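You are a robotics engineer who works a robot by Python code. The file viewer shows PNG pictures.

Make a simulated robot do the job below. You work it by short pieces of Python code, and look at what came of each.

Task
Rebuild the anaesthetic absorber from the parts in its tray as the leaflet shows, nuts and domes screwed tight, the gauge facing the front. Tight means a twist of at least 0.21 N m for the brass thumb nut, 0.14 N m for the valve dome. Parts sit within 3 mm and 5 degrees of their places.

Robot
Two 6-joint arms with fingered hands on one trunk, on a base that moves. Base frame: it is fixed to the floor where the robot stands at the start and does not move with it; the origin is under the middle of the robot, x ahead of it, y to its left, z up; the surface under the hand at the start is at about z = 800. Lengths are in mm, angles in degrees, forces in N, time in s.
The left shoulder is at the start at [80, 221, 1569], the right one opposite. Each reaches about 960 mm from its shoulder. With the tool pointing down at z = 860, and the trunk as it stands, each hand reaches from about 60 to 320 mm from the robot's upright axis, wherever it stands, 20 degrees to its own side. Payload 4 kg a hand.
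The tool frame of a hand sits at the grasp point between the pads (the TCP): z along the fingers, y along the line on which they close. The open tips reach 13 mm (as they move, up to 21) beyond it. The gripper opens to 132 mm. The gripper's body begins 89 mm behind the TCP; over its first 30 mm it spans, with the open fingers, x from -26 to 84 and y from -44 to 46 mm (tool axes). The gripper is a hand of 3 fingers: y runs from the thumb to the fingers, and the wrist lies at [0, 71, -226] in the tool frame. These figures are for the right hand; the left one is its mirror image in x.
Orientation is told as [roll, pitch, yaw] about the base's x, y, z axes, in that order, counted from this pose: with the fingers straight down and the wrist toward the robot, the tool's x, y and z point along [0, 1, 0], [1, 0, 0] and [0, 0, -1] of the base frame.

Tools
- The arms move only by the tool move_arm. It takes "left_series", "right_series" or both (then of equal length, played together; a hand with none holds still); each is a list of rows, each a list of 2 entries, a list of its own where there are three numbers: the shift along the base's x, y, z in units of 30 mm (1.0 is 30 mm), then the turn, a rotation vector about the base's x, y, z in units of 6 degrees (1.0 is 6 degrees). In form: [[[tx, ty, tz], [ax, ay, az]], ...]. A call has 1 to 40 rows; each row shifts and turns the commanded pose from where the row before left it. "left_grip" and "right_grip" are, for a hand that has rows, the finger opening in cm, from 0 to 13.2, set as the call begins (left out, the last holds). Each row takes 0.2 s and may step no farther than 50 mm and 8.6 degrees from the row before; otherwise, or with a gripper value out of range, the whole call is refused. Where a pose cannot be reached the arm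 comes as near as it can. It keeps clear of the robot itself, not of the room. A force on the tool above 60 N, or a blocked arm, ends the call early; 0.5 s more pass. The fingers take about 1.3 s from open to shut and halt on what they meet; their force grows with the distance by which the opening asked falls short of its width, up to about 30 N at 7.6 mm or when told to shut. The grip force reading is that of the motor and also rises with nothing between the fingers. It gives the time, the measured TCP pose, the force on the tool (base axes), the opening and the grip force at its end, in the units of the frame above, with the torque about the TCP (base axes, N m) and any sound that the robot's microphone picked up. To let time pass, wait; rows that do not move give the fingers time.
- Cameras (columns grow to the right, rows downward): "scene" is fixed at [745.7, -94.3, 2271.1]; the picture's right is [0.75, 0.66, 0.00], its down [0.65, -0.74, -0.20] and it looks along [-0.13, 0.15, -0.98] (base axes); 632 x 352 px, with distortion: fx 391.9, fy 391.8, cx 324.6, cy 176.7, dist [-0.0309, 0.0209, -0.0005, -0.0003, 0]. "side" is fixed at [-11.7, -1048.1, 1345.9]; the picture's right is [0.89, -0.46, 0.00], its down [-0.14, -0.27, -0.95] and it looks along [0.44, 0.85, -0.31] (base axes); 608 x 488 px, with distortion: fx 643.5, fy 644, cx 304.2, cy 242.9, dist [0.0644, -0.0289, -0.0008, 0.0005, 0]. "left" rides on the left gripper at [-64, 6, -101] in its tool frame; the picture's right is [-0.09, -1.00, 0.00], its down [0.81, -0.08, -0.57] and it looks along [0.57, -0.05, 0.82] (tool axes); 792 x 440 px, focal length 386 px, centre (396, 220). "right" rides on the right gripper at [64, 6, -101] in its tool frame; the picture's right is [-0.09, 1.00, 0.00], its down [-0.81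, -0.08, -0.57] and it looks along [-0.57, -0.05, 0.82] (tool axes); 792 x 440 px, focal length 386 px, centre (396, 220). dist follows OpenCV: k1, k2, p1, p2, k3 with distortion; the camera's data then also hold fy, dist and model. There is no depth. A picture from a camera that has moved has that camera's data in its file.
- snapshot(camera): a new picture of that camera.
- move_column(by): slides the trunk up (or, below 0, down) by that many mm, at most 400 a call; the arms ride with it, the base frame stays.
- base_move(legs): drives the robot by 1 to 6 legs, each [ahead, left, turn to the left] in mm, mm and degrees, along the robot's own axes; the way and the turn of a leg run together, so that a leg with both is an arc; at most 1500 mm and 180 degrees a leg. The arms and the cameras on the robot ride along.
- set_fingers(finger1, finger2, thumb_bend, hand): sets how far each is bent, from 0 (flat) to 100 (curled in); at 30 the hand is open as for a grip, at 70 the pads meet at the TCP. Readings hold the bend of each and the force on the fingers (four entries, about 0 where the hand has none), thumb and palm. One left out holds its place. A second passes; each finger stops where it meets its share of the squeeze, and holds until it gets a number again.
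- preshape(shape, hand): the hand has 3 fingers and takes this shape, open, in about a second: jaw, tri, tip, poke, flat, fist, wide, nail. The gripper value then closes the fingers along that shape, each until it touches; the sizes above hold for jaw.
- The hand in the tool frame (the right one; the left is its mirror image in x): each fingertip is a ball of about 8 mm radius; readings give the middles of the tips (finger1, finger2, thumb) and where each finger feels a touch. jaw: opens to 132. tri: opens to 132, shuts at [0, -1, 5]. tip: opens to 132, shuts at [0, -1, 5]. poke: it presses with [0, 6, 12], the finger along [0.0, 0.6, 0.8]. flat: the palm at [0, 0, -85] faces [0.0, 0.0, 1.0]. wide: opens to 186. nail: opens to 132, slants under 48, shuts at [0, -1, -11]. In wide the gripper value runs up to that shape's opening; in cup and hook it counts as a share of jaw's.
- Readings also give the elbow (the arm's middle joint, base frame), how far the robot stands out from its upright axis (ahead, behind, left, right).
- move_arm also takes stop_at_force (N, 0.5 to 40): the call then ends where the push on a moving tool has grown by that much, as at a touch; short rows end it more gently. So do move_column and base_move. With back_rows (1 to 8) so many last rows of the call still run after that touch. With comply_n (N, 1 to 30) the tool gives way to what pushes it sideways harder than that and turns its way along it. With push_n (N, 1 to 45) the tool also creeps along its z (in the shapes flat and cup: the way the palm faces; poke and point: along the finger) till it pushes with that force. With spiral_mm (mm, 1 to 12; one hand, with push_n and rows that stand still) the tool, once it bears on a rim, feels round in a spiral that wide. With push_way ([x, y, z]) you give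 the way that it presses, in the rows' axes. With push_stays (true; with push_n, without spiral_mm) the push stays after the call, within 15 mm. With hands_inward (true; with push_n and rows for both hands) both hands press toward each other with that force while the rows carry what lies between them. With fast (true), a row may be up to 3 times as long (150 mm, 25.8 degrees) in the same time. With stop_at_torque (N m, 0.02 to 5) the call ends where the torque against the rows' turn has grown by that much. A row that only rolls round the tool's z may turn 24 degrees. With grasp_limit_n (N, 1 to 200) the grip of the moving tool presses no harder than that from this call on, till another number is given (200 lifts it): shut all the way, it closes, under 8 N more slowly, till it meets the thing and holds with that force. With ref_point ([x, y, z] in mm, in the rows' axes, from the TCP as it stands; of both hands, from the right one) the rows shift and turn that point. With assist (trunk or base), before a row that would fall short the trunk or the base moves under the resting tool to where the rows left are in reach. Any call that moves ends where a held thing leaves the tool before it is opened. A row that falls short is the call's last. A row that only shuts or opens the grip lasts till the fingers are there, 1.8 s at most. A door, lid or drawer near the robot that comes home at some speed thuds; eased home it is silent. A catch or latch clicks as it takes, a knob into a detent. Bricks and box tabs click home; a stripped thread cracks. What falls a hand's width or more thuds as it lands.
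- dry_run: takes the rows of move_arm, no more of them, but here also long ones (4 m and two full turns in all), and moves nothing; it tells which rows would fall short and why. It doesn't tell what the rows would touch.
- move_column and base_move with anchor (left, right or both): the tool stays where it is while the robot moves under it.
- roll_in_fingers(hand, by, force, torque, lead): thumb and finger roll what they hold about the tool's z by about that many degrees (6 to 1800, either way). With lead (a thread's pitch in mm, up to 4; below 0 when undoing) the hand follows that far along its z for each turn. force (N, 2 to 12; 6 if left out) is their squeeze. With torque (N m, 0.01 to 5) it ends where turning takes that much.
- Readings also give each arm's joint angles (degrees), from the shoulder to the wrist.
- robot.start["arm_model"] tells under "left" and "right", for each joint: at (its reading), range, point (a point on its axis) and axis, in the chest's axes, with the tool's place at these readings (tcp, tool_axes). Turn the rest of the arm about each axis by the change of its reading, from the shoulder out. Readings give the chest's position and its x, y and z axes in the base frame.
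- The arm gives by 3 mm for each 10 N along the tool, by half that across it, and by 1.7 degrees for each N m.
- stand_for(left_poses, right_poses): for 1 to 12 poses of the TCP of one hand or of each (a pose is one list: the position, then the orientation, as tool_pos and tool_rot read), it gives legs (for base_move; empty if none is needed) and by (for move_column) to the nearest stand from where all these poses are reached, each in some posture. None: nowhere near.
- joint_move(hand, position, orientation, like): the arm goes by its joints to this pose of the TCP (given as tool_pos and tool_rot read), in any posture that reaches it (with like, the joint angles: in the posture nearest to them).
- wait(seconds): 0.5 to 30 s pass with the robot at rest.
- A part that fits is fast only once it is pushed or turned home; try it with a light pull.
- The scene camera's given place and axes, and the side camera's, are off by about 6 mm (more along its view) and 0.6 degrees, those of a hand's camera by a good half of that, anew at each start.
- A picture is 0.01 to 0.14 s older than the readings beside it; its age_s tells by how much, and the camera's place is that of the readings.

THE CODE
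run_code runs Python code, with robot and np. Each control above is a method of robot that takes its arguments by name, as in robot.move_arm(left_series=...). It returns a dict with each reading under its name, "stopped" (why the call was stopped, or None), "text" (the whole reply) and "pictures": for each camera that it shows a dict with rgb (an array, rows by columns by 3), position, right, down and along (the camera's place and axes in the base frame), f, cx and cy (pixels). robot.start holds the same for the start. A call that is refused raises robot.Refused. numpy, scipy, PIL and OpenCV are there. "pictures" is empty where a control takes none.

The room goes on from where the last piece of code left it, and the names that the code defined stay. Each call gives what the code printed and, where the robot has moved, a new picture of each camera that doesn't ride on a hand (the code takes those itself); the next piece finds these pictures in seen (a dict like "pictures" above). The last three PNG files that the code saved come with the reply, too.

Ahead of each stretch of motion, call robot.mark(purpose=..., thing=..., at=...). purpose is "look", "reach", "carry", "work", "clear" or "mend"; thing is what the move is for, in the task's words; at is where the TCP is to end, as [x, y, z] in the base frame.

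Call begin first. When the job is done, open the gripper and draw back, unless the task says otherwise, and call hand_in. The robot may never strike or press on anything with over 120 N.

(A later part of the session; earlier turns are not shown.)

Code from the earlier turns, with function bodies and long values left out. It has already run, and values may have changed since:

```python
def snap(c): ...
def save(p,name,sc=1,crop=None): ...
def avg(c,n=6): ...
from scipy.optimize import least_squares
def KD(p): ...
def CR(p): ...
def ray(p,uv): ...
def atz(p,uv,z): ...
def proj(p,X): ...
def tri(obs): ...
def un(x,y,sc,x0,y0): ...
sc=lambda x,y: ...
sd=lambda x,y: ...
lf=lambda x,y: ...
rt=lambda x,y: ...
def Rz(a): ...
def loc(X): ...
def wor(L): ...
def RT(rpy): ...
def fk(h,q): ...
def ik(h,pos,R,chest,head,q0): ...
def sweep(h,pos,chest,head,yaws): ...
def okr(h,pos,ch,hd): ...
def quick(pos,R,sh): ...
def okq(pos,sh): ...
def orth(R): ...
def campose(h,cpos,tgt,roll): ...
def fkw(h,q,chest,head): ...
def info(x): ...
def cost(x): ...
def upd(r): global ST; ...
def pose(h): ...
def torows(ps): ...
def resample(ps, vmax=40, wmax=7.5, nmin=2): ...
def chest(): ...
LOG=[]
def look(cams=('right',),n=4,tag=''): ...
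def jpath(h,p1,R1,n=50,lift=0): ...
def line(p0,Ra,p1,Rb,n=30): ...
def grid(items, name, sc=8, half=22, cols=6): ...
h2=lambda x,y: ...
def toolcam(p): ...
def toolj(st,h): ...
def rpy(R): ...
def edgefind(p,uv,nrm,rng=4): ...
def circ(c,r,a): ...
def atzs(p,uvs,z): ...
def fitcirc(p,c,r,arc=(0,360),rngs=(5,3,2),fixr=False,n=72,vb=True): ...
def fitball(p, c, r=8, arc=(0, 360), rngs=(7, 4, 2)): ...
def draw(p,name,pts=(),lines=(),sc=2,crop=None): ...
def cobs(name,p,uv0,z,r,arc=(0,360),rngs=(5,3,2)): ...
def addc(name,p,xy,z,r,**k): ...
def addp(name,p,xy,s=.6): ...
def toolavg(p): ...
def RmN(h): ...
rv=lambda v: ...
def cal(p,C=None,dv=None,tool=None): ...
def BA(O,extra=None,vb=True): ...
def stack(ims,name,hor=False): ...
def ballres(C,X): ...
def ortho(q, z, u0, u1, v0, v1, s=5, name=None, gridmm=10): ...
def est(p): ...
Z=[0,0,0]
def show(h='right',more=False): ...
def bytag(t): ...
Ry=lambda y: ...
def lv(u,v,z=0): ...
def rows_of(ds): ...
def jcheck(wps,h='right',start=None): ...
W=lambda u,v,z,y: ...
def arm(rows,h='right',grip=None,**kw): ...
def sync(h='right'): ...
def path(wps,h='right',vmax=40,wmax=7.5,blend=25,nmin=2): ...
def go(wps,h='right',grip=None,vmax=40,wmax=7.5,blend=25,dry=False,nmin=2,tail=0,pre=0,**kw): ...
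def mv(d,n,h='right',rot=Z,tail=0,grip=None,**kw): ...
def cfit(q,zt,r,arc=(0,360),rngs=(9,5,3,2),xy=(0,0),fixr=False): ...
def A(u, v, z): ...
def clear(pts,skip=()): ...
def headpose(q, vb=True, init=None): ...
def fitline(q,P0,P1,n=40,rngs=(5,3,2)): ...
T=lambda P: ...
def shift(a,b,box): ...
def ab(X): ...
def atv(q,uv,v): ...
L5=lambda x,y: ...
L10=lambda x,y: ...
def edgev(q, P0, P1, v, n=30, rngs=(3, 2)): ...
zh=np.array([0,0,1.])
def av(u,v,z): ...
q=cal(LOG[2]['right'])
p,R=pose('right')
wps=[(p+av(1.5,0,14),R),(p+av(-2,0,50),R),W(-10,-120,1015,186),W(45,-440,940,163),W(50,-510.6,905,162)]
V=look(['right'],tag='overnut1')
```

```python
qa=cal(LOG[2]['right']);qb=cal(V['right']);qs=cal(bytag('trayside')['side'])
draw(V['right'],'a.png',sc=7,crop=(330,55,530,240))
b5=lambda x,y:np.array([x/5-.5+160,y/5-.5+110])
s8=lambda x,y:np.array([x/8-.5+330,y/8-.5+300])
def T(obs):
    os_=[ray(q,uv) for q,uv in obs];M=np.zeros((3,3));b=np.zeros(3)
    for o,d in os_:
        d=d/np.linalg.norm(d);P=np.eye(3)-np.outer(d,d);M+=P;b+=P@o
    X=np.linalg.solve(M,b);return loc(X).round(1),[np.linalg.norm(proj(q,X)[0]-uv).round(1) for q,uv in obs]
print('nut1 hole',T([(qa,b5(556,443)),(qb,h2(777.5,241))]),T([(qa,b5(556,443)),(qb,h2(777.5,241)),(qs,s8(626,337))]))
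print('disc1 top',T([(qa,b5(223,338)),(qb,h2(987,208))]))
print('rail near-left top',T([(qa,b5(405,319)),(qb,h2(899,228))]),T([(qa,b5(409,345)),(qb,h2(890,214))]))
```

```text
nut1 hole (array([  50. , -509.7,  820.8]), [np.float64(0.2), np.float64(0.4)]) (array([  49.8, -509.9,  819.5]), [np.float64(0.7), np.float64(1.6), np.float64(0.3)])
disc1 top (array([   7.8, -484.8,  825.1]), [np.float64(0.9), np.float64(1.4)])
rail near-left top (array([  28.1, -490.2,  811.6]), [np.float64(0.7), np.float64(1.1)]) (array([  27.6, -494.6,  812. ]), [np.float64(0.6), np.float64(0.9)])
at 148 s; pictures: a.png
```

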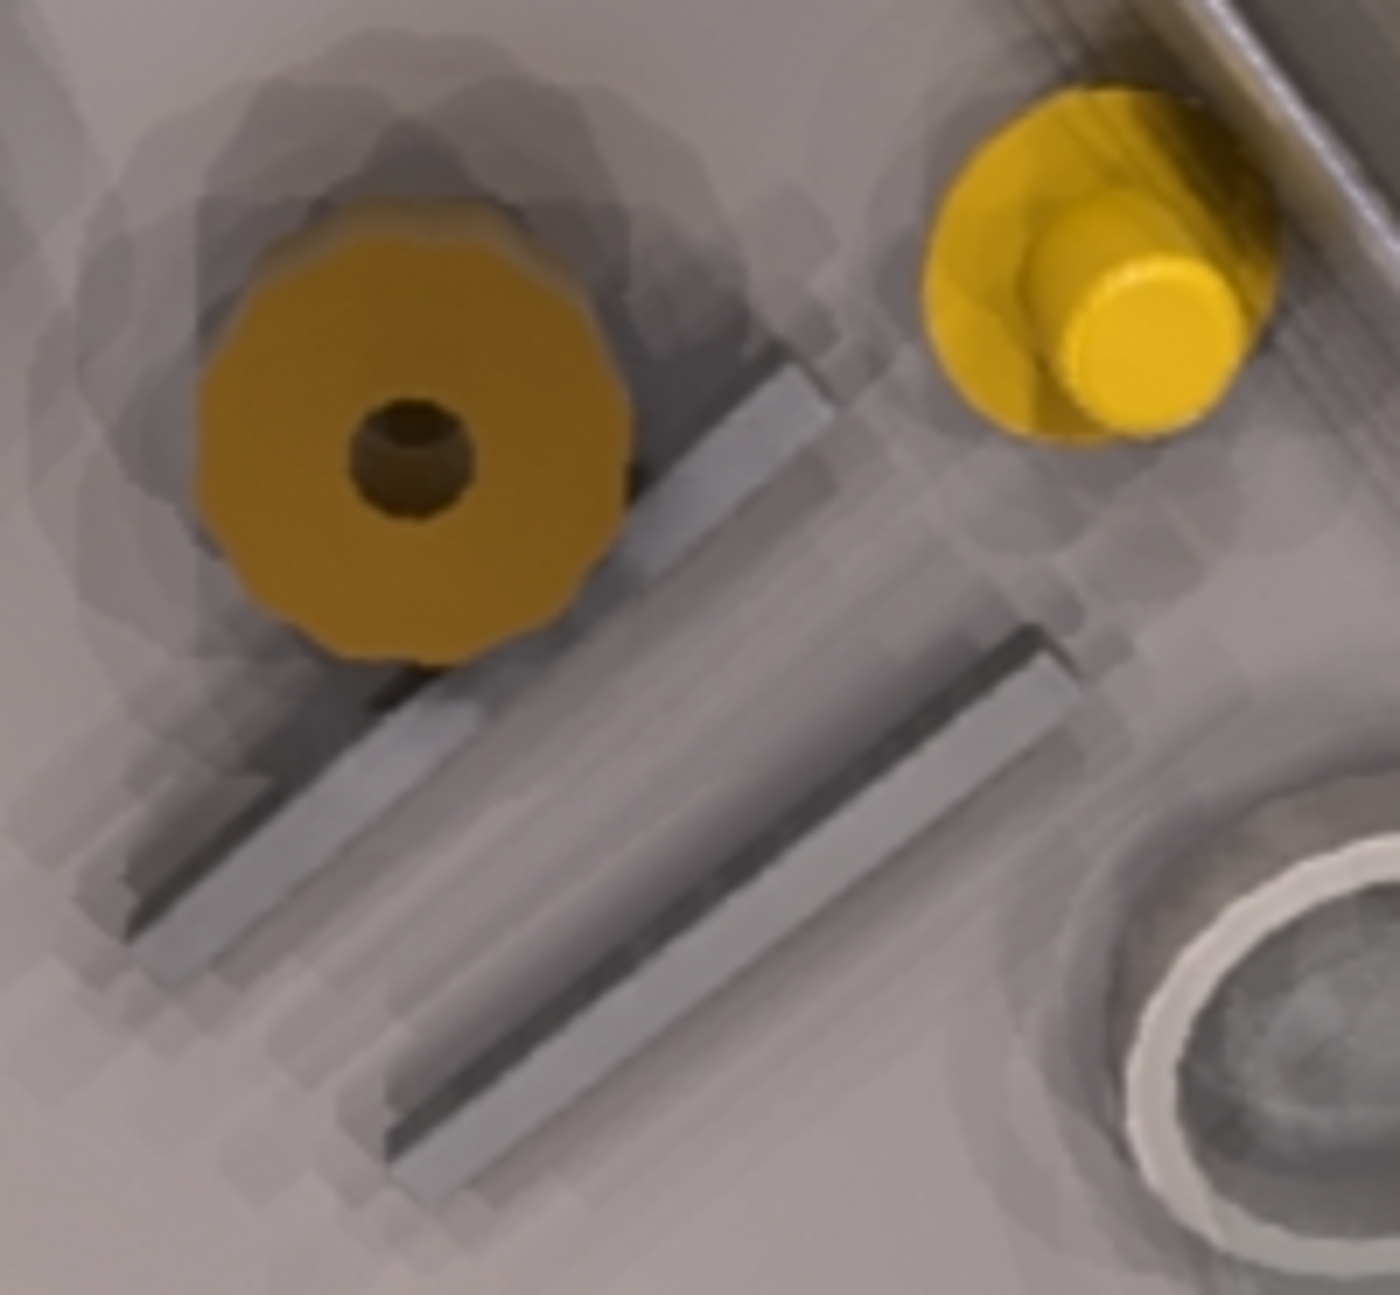

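```python
print('hub',T([(qb,h2(541,88)),(qs,s8(858,279))]))
def circ3(c,n,r,a):
    n=np.array(n,float);n/=np.linalg.norm(n);e1=np.cross([0,0,1.],n);e1/=np.linalg.norm(e1);e2=np.cross(n,e1)
    return np.array(c)+r*(np.cos(a)[:,None]*e1+np.sin(a)[:,None]*e2)
aa=np.radians(np.arange(0,360,2.))
def gcirc(x,off,r):
    n=lv(np.cos(np.radians(x[3])),np.sin(np.radians(x[3])),0);return circ3(wor(x[:3])+n*off,n,r,aa)
def dist(q,P,pts):
    uv=proj(q,P);out=[]
    for p_ in pts:
        a=uv;b=np.roll(uv,-1,0);t=np.clip(((p_-a)*(b-a)).sum(1)/((b-a)**2).sum(1),0,1);out.append(np.linalg.norm(a+t[:,None]*(b-a)-p_,axis=1).min())
    return np.array(out)
draw(V['right'],'a.png',sc=7,crop=(150,0,350,160))
draw(LOG[2]['right'],'b.png',sc=7,crop=(250,220,350,380))
draw(bytag('trayside')['side'],'c.png',sc=20,crop=(415,310,465,365))
```

```text
hub (array([  55. , -566.1,  850.6]), [np.float64(0.6), np.float64(0.1)])
at 148 s; pictures: a.png, b.png, c.png
```

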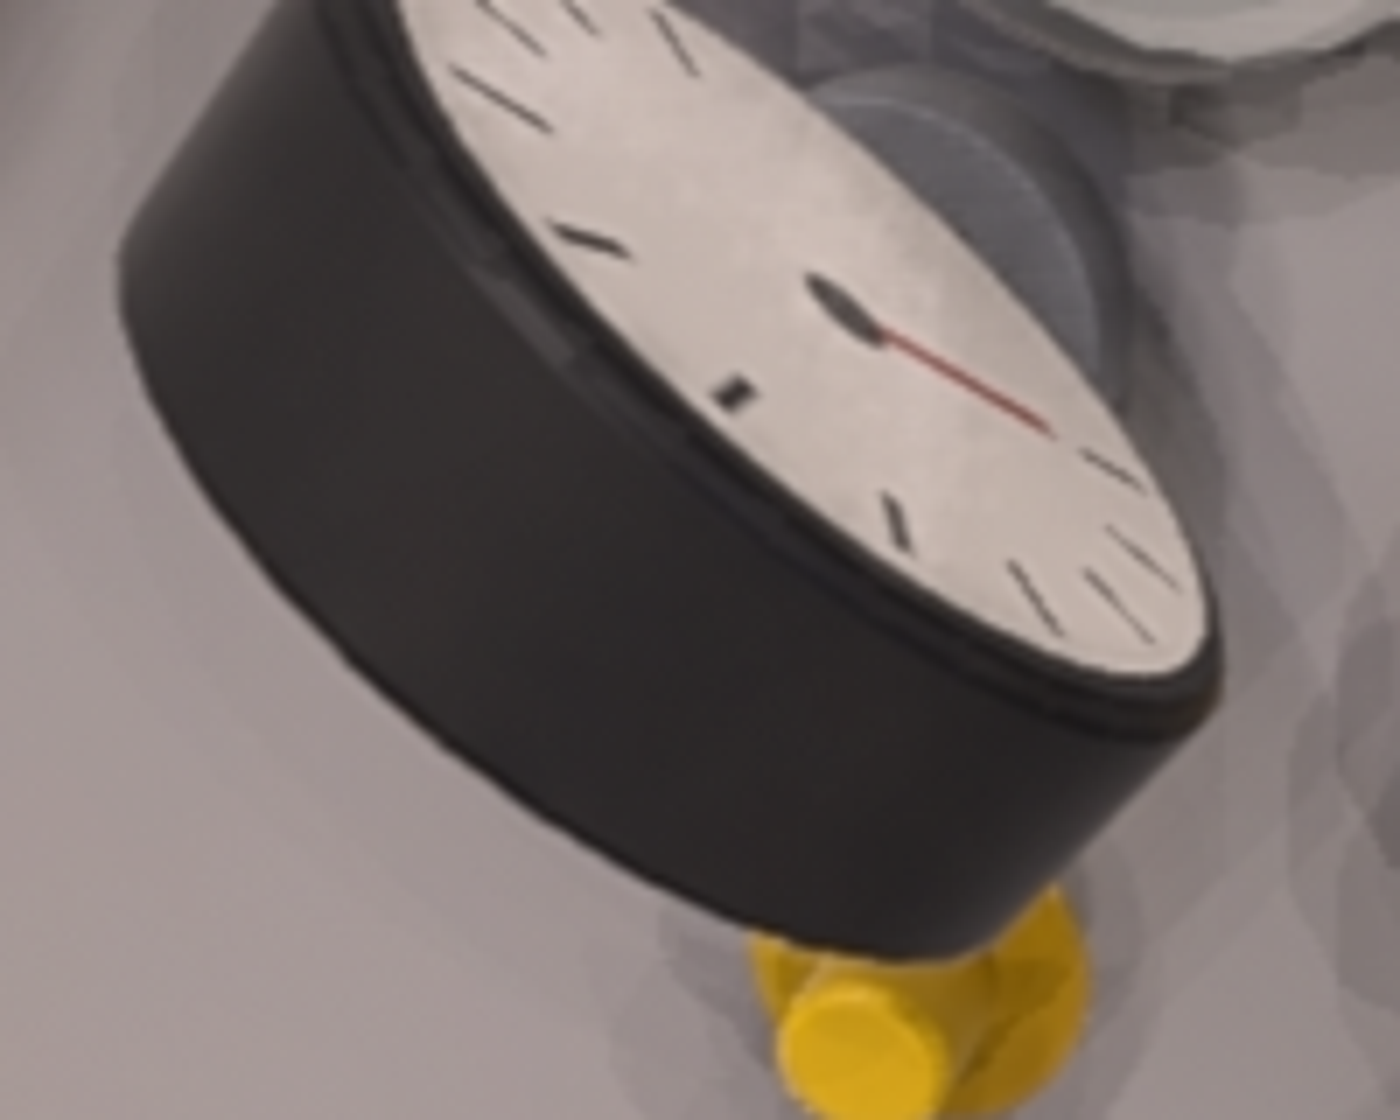

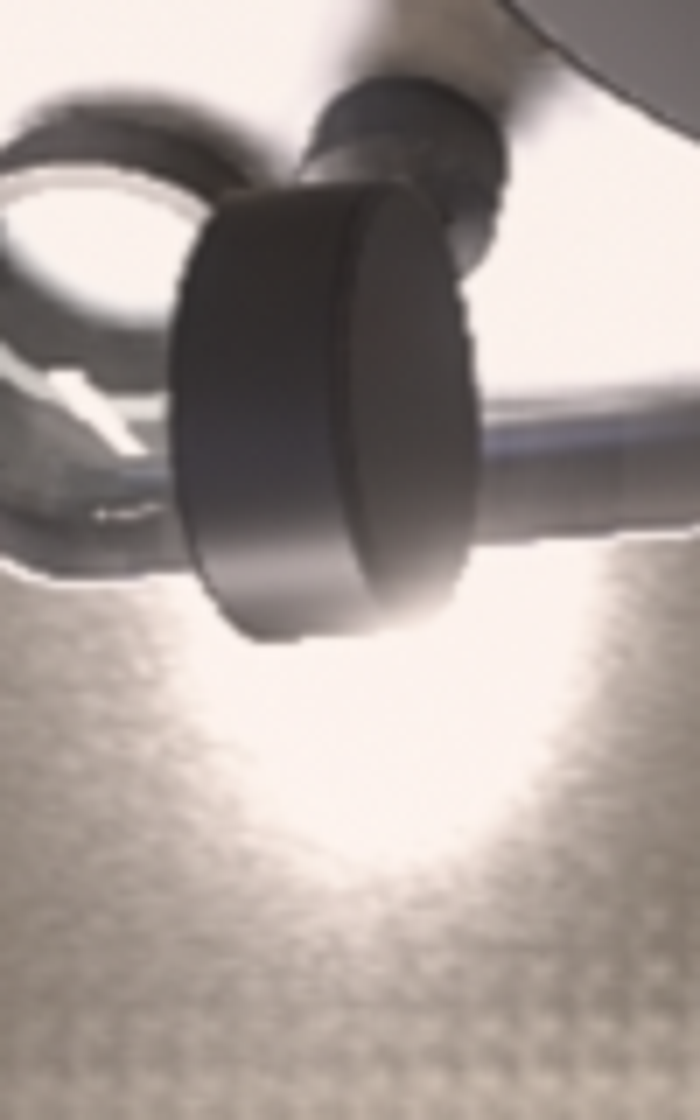

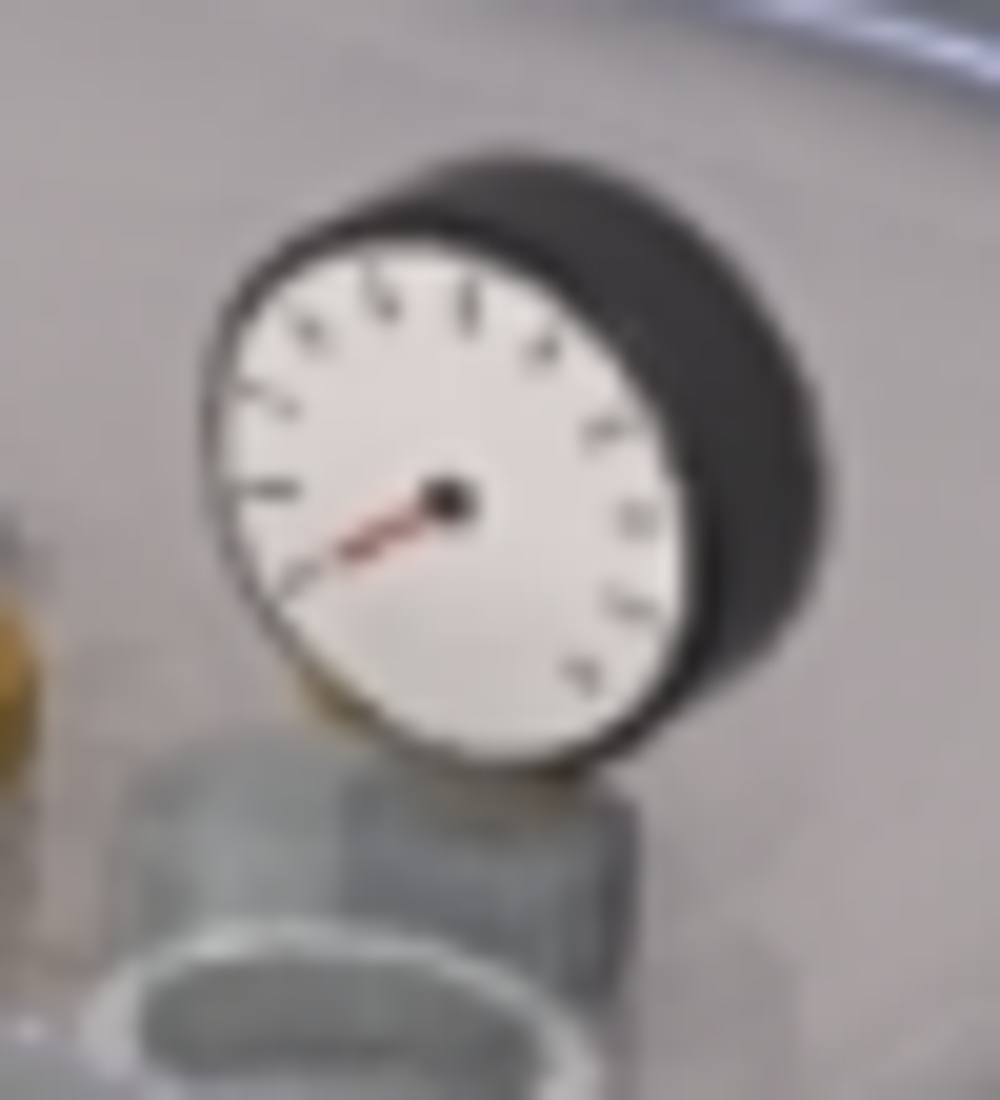

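```python
Pa=lambda L:np.array([un(x,y,7,150,0) for x,y in L]);Pb=lambda L:np.array([un(x,y,7,250,220) for x,y in L]);Pc=lambda L:np.array([un(x,y,20,415,310) for x,y in L])
dial_b=Pa([(398,5),(440,110),(520,220),(650,375),(800,510),(950,612),(1080,668),(1150,677),(1200,650),(1200,590),(1130,440),(1000,275),(850,130),(720,22)])
back_b=Pa([(118,280),(150,395),(250,555),(400,712),(600,850),(750,925),(900,962)])
front_a=Pb([(190,250),(172,350),(175,470),(200,580),(240,632)]);back_a=Pb([(440,225),(470,330),(482,450),(465,570)])
dial_s=Pc([(220,430),(250,315),(330,252),(420,241),(540,280),(640,385),(688,530),(660,680),(570,748),(470,755),(360,705),(265,590)])
back_s=Pc([(520,152),(640,185),(750,280),(815,410),(825,520),(790,630)])
def res(x):
    return np.r_[dist(qb,gcirc(x,0,x[4]),dial_b),dist(qb,gcirc(x,x[6],x[5]),back_b),dist(qa,gcirc(x,1,x[5]),front_a),dist(qa,gcirc(x,x[6],x[5]),back_a),
      dist(qs,gcirc(x,0,x[4]),dial_s)*2,dist(qs,gcirc(x,x[6],x[5]),back_s)*2]
f=least_squares(res,[55,-566,851,0,25,27.5,21],diff_step=1e-4,x_scale=[1,1,1,1,1,1,1]);G=f.x;print(G.round(2),np.abs(f.fun).mean().round(2),np.abs(f.fun).max().round(2))
c,r_,e=fitcirc(qb,wor([50,-510,819.5]),4.2,rngs=(3,2));c,r_,e=fitcirc(qb,wor([50,-510,819.5]),14.8,rngs=(3,2))
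```

```text
[  54.74 -566.38  851.42    1.04   23.72   25.93   19.2 ] 0.56 1.51
  circ c [ 639.06 -191.02  819.5 ] loc [  50.54 -509.38  819.5 ] r 4.27 n 72 mad 0.06
  circ c [ 639.02 -190.94  819.5 ] loc [  50.53 -509.29  819.5 ] r 14.97 n 69 mad 0.14
at 148 s; pictures: none, as the robot has not moved
```

```python
N1=np.array([50.3,-509.5]);yw=168.5
def tcp_for(c,yaw,yc=1.7,xc=0):
    a=np.radians(yaw-18.5);y=np.array([np.cos(a),np.sin(a)]);x=np.array([-np.sin(a),np.cos(a)]);return np.array(c)-yc*y-xc*x
t=tcp_for(N1,yw)
r=go([W(*t,838,yw)],grip=3.8,vmax=12,tail=1,grasp_limit_n=25)
V=look(['right'],tag='nut1near')
save(V['right'],'r.png',sc=2)
qn=cal(V['right'])
def intool(q,X): t,R=q['T'];return R.T@(np.array(X)-t)
c,r_,e=fitcirc(qn,wor([*N1,819.5]),4.2,rngs=(6,3,2));print(intool(qn,c))
c,r_,e=fitcirc(qn,wor([*N1,819.5]),14.9,rngs=(6,3,2));print(intool(qn,c))
```

```text
t 150.5 right pos [ 638.4 -191.   837.9] loc [  49.92 -509.15  837.9 ] rot [-0.4, -0.2, 168.4] F [0.0, 0.8, 0.0] T [0.01, 0.0, 0.0] w 37.0 gf 0.0
   q [13.9, 1.4, 0.0, 97.7, -11.4, -60.8, -161.7] chz 1421.6 tips [[11.9, 27.3, 5.2], [-12.4, 26.9, 5.8], [-0.4, -28.2, 3.7]] ff [0.0, 0.0, 0.1, 0.0, 0.1, 0.0] bend [59.0, 59.0, 59.0]
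   | right joints allow a turn about the tool's z of: [100.0, 0.0]
  circ c [ 639.3  -191.03  819.5 ] loc [  50.77 -509.47  819.5 ] r 4.34 n 72 mad 0.08
[ 0.28 -0.85 19.04]
  circ c [ 639.19 -190.94  819.5 ] loc [  50.69 -509.35  819.5 ] r 15.17 n 62 mad 0.20
[ 0.21 -0.72 19.04]
at 150 s; pictures: scene, side, r.png
```

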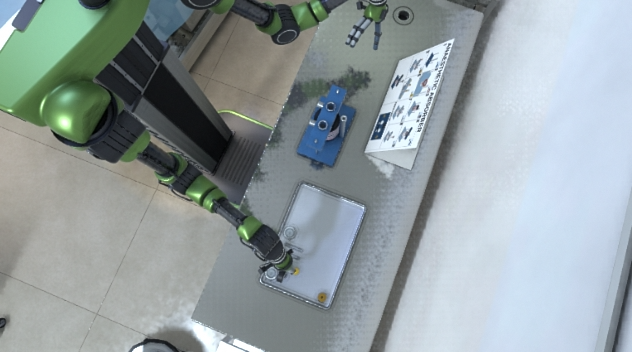

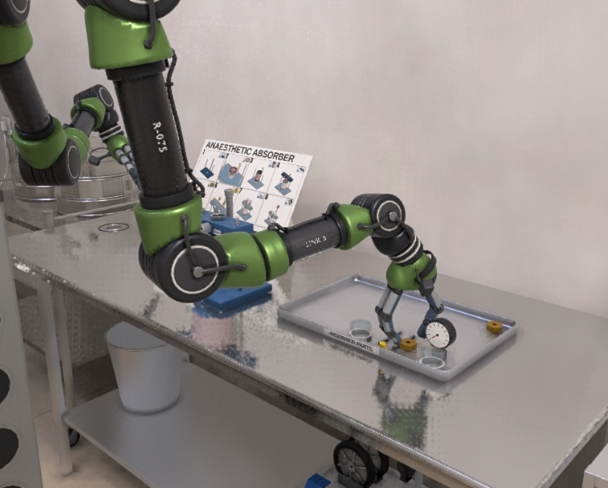

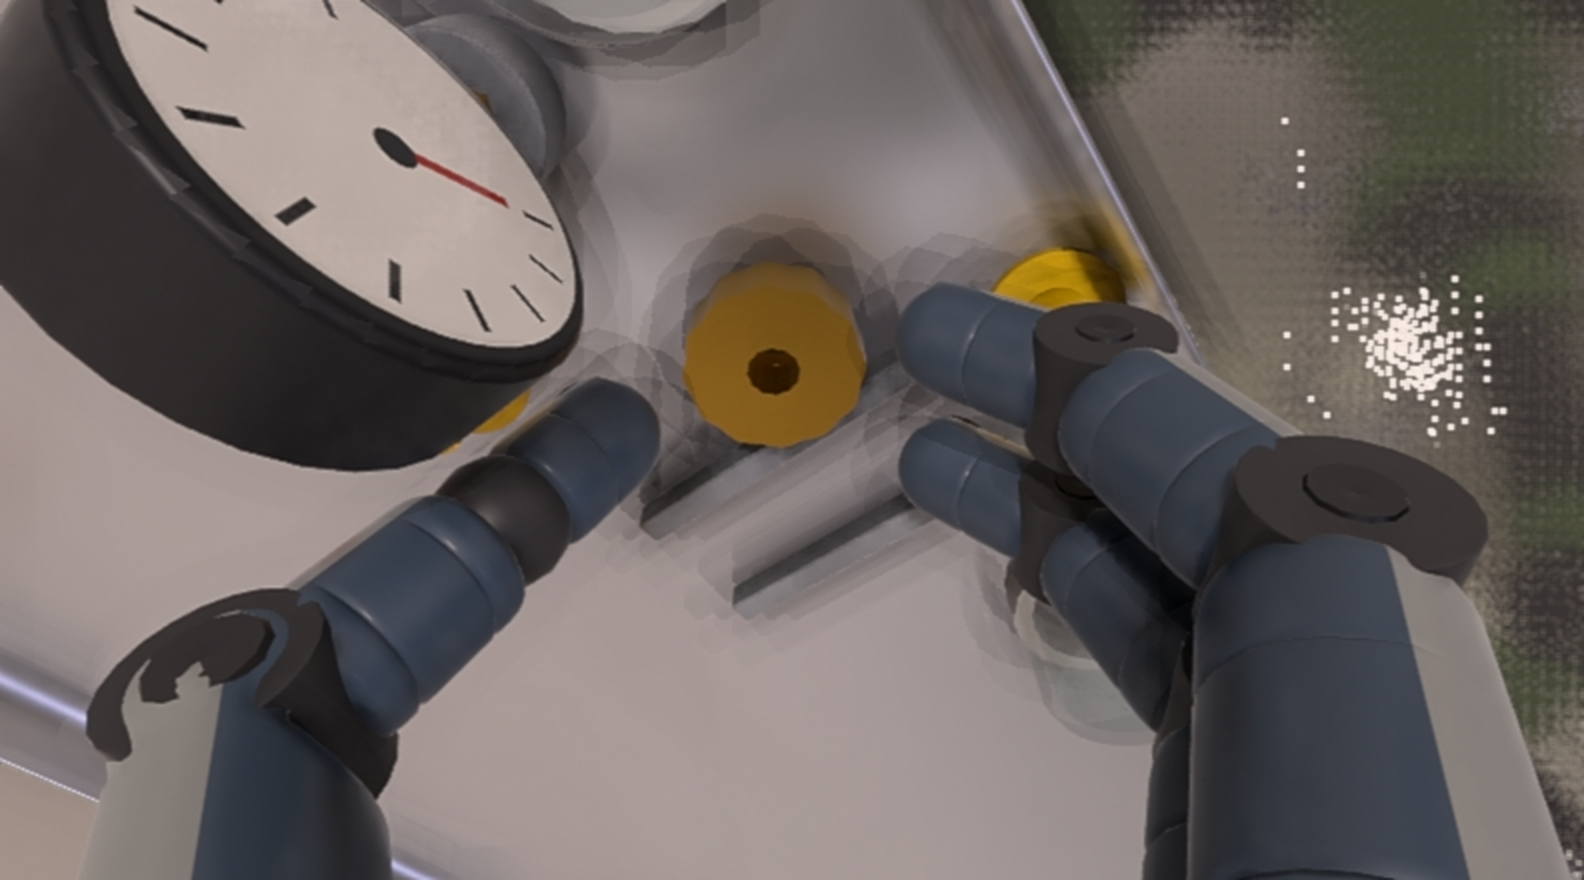

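```python
p,R=pose('right');sync()
d=R[:,1]*(-2.0)+R[:,0]*0.2;d[2]=823.0-p[2]
r=mv(d,4,stop_at_force=2.5)
V=look(['right'],tag='nut1down');qn=cal(V['right'])
c,r_,e=fitcirc(qn,wor([*N1,819.5]),4.2,rngs=(6,3,2));print(intool(qn,c))
save(V['right'],'r.png',sc=2)
```

```text
t 152.1 right pos [ 641.1 -191.   825.7] loc [  52.48 -510.01  825.7 ] rot [-0.4, -0.3, 168.4] F [0.2, 0.0, 0.8] T [0.0, 0.02, 0.02] w 37.4 gf 0.1
   q [14.0, 1.7, 0.0, 95.3, -11.5, -58.8, -161.3] chz 1421.6 tips [[11.9, 27.3, 5.2], [-12.4, 26.9, 5.8], [-0.4, -28.2, 3.7]] ff [0.0, 1.0, 0.0, 0.0, 0.0, 0.0] bend [59.0, 59.0, 59.0]
   | right_touch: [-, [-6.9, 26.2, 15.2], -]
   | right joints allow a turn about the tool's z of: [100.0, 0.0]
   | stopped in row 4 (right hand): the force on the tool changed by as much as was asked; the commanded pose now lies on the row's line, as far along as the tool got
  circ c [ 638.67 -190.57  819.5 ] loc [  50.32 -508.83  819.5 ] r 4.35 n 72 mad 0.08
[0.43 1.49 6.97]
at 152 s; pictures: scene, side, r.png
```

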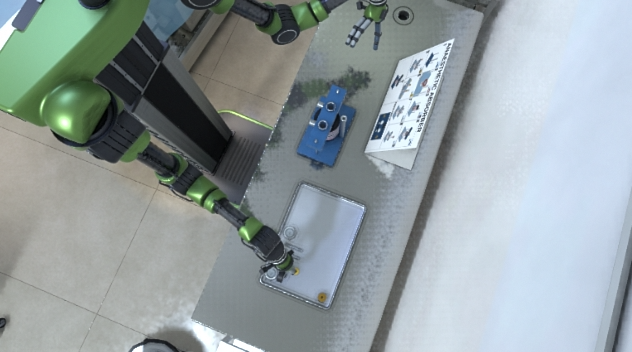

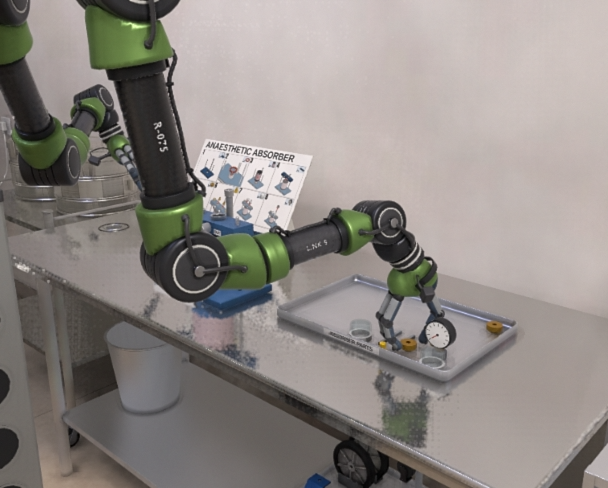

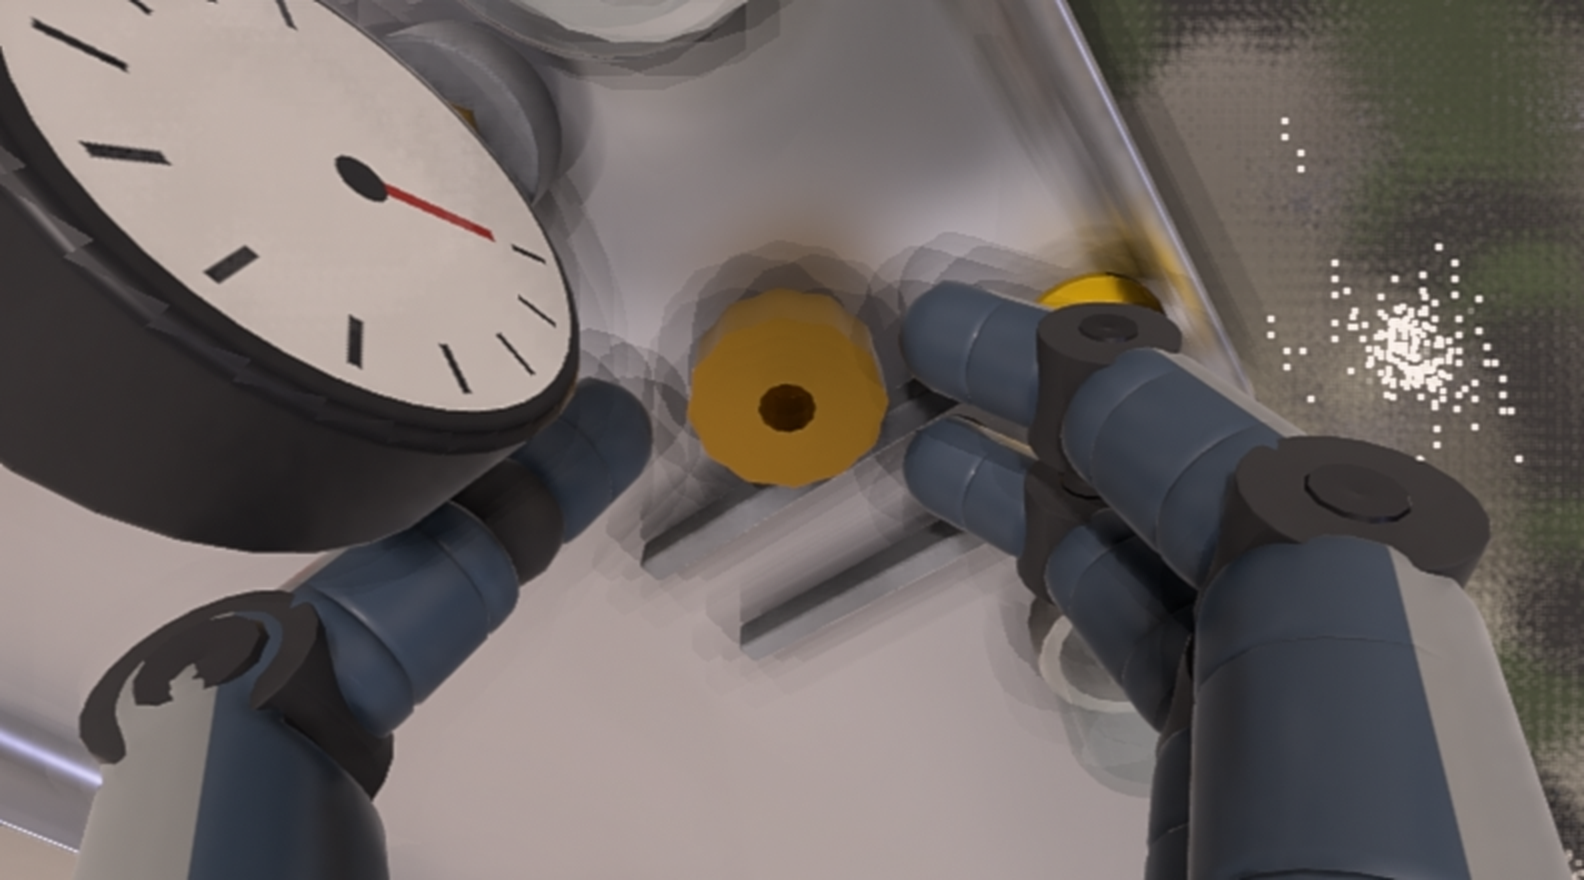

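```python
p,R=pose('right');sync()
r=mv(Z,2,rot=-2.5*R[:,0],tail=4,grip=0,grasp_limit_n=9,ref_point=(R@[-7,22,15]).tolist())
V=look(['right'],tag='nut1grip');qn=cal(V['right'])
c,r_,e=fitcirc(qn,wor([*N1,819.5]),4.2,rngs=(6,3,2));print(intool(qn,c),qn['T'][1].T@zh)
save(V['right'],'r.png',sc=2)
```

```text
t 153.7 right pos [ 642.3 -193.   825.8] loc [  52.99 -512.29  825.8 ] rot [0.3, -2.7, 168.1] F [0.5, -0.4, 1.1] T [0.01, 0.02, 0.04] w 20.7 gf 8.4
   q [14.3, 3.3, 0.0, 93.9, -10.8, -61.3, -162.3] chz 1421.6 tips [[11.8, 18.8, 5.3], [-12.5, 18.2, 4.9], [-0.9, -18.0, 3.6]] ff [4.3, 4.7, 0.0, 0.1, 8.4, 0.0] bend [64.0, 64.0, 64.0]
   | right_mean force: [-0.53, 0.01, 1.04]
   | right_touch: [[7.1, 14.7, 6.6], [-8.8, 14.3, 7.8], [1.0, -11.6, 5.2]]
   | right joints allow a turn about the tool's z of: [100.0, 0.0]
  circ c [ 639.62 -190.8   819.5 ] loc [  51.14 -509.35  819.5 ] r 4.34 n 72 mad 0.08
[-1.16  2.07  5.88] [ 0.    0.05 -1.  ]
at 154 s; pictures: scene, side, r.png
```

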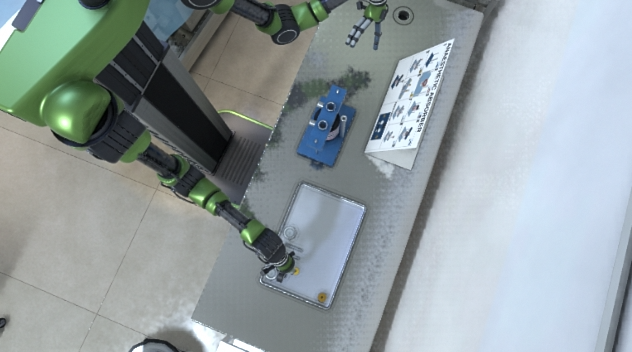

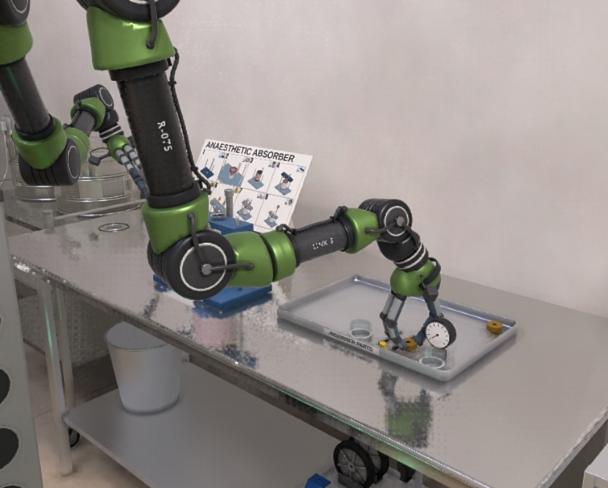

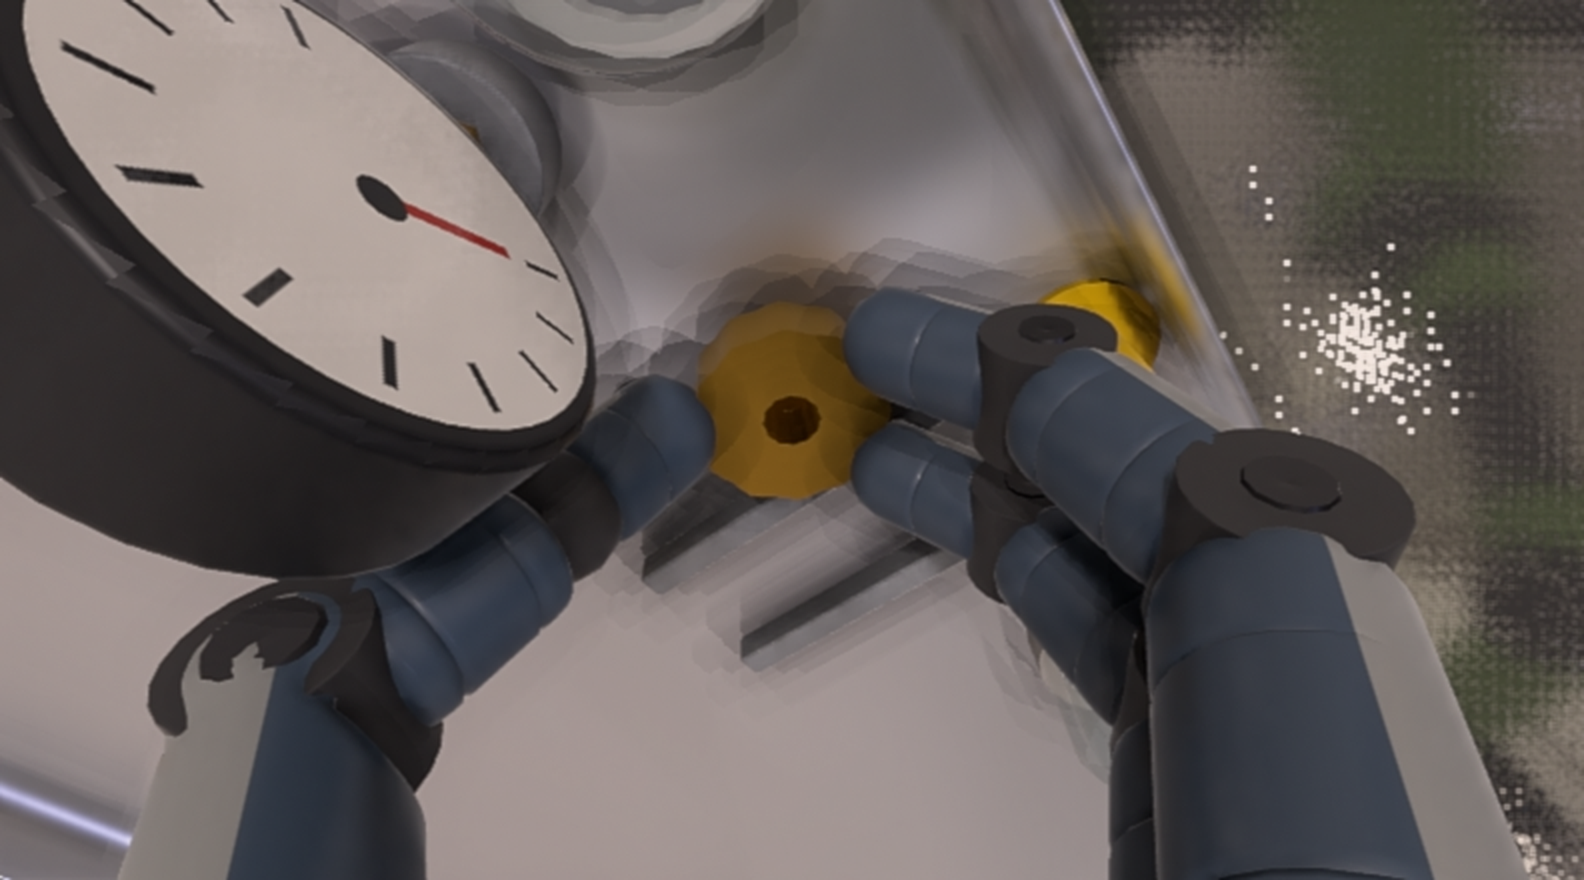

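```python
qg=V['right']
robot.mark(purpose='carry',thing='brass thumb nut',at=A(0,-100,1005).round().tolist())
sync()
r=arm(rows_of([[0,0,3],[0,0,5],[0,0,7]]))
V=look(['right'],tag='nut1held');qn=cal(V['right'])
print(shift(qg,V['right'],(375,195,417,228)))
save(V['right'],'r.png',sc=2)
```

```text
t 154.7 right pos [ 641.7 -193.3  838.7] loc [  52.32 -512.38  838.7 ] rot [0.3, -2.7, 168.1] F [1.0, 1.1, -0.1] T [-0.01, 0.01, 0.01] w 18.5 gf 8.9
   q [14.3, 3.3, 0.0, 96.1, -10.6, -63.5, -162.7] chz 1421.6 tips [[12.5, 16.8, 5.0], [-12.4, 17.0, 4.8], [0.1, -16.0, 2.5]] ff [4.3, 4.6, 0.0, 0.0, 6.0, 0.0] bend [64.0, 65.0, 65.0]
   | right_touch: [[8.2, 15.2, 12.7], [-7.7, 15.3, 13.5], [1.5, -8.7, 5.0]]
   | right joints allow a turn about the tool's z of: [100.0, 0.0]
[ 5.8  -4.79]
at 155 s; pictures: scene, side, r.png
```

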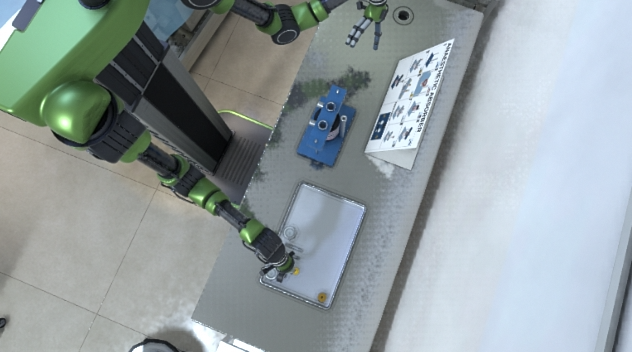

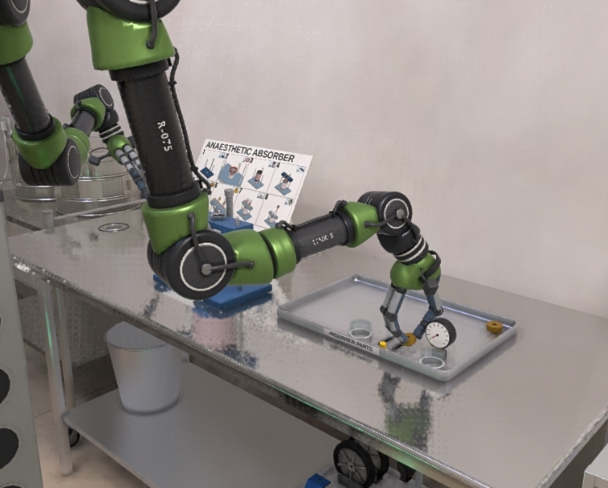

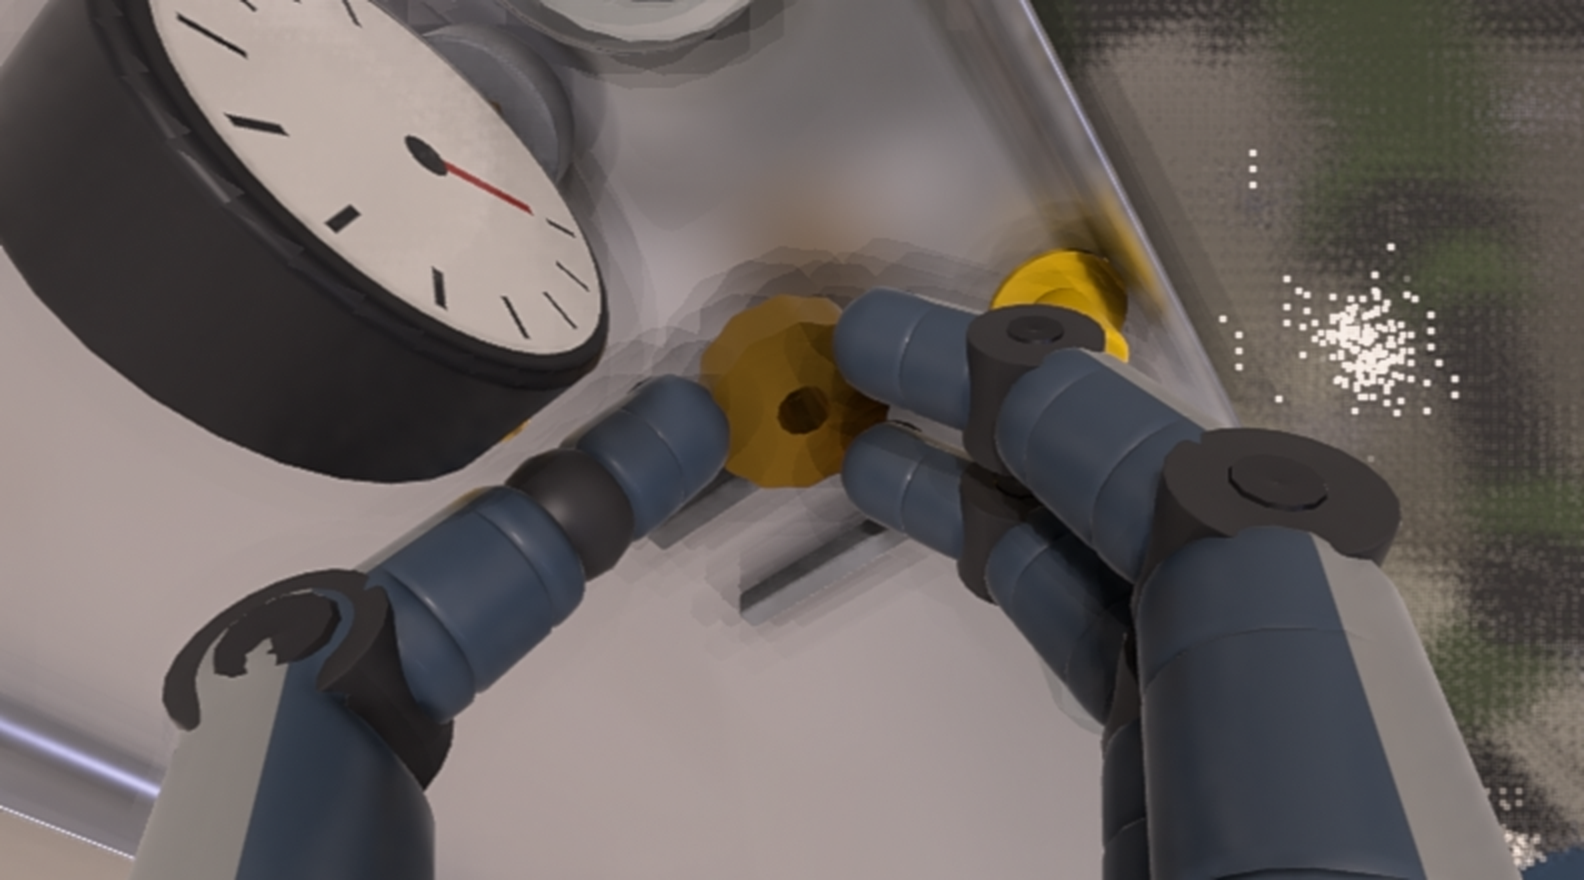

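```python
robot.mark(purpose='mend',thing='brass thumb nut',at=wor([137,-514,821]).round().tolist())
sync();p,R=pose('right')
rows=[[(lv(du,dv,dz)/30).tolist(),(R[:,0]*a/6).tolist()] for du,dv,dz,a in [(5,-.2,.3,0),(11,-.4,.2,.3),(16,-.4,0,.5),(18,-.3,0,.5),(16,-.2,-.5,.5),(12,0,-1,.5),(6,0,-2,.3)]]
r=arm(rows)
V=look(['right'],tag='nut1moved');save(V['right'],'r.png',sc=2)
```

```text
t 156.7 right pos [ 722.7 -165.3  836.9] loc [ 138.02 -511.53  836.9 ] rot [-0.1, -0.1, 168.3] F [0.5, 0.0, -1.4] T [-0.04, 0.03, 0.01] w 18.6 gf 8.8
   q [11.6, 14.6, 0.0, 81.0, -13.7, -57.8, -158.2] chz 1420.8 tips [[12.5, 16.8, 5.0], [-12.4, 17.0, 4.8], [0.1, -16.0, 2.5]] ff [4.4, 4.6, 0.0, 0.0, 6.1, 0.0] bend [64.0, 65.0, 65.0]
   | right_touch: [[8.0, 14.7, 13.3], [-7.7, 15.0, 13.4], [1.2, -10.2, 5.2]]
   | right joints allow a turn about the tool's z of: [330.0, -10.0]
at 157 s; pictures: scene, side, r.png
```

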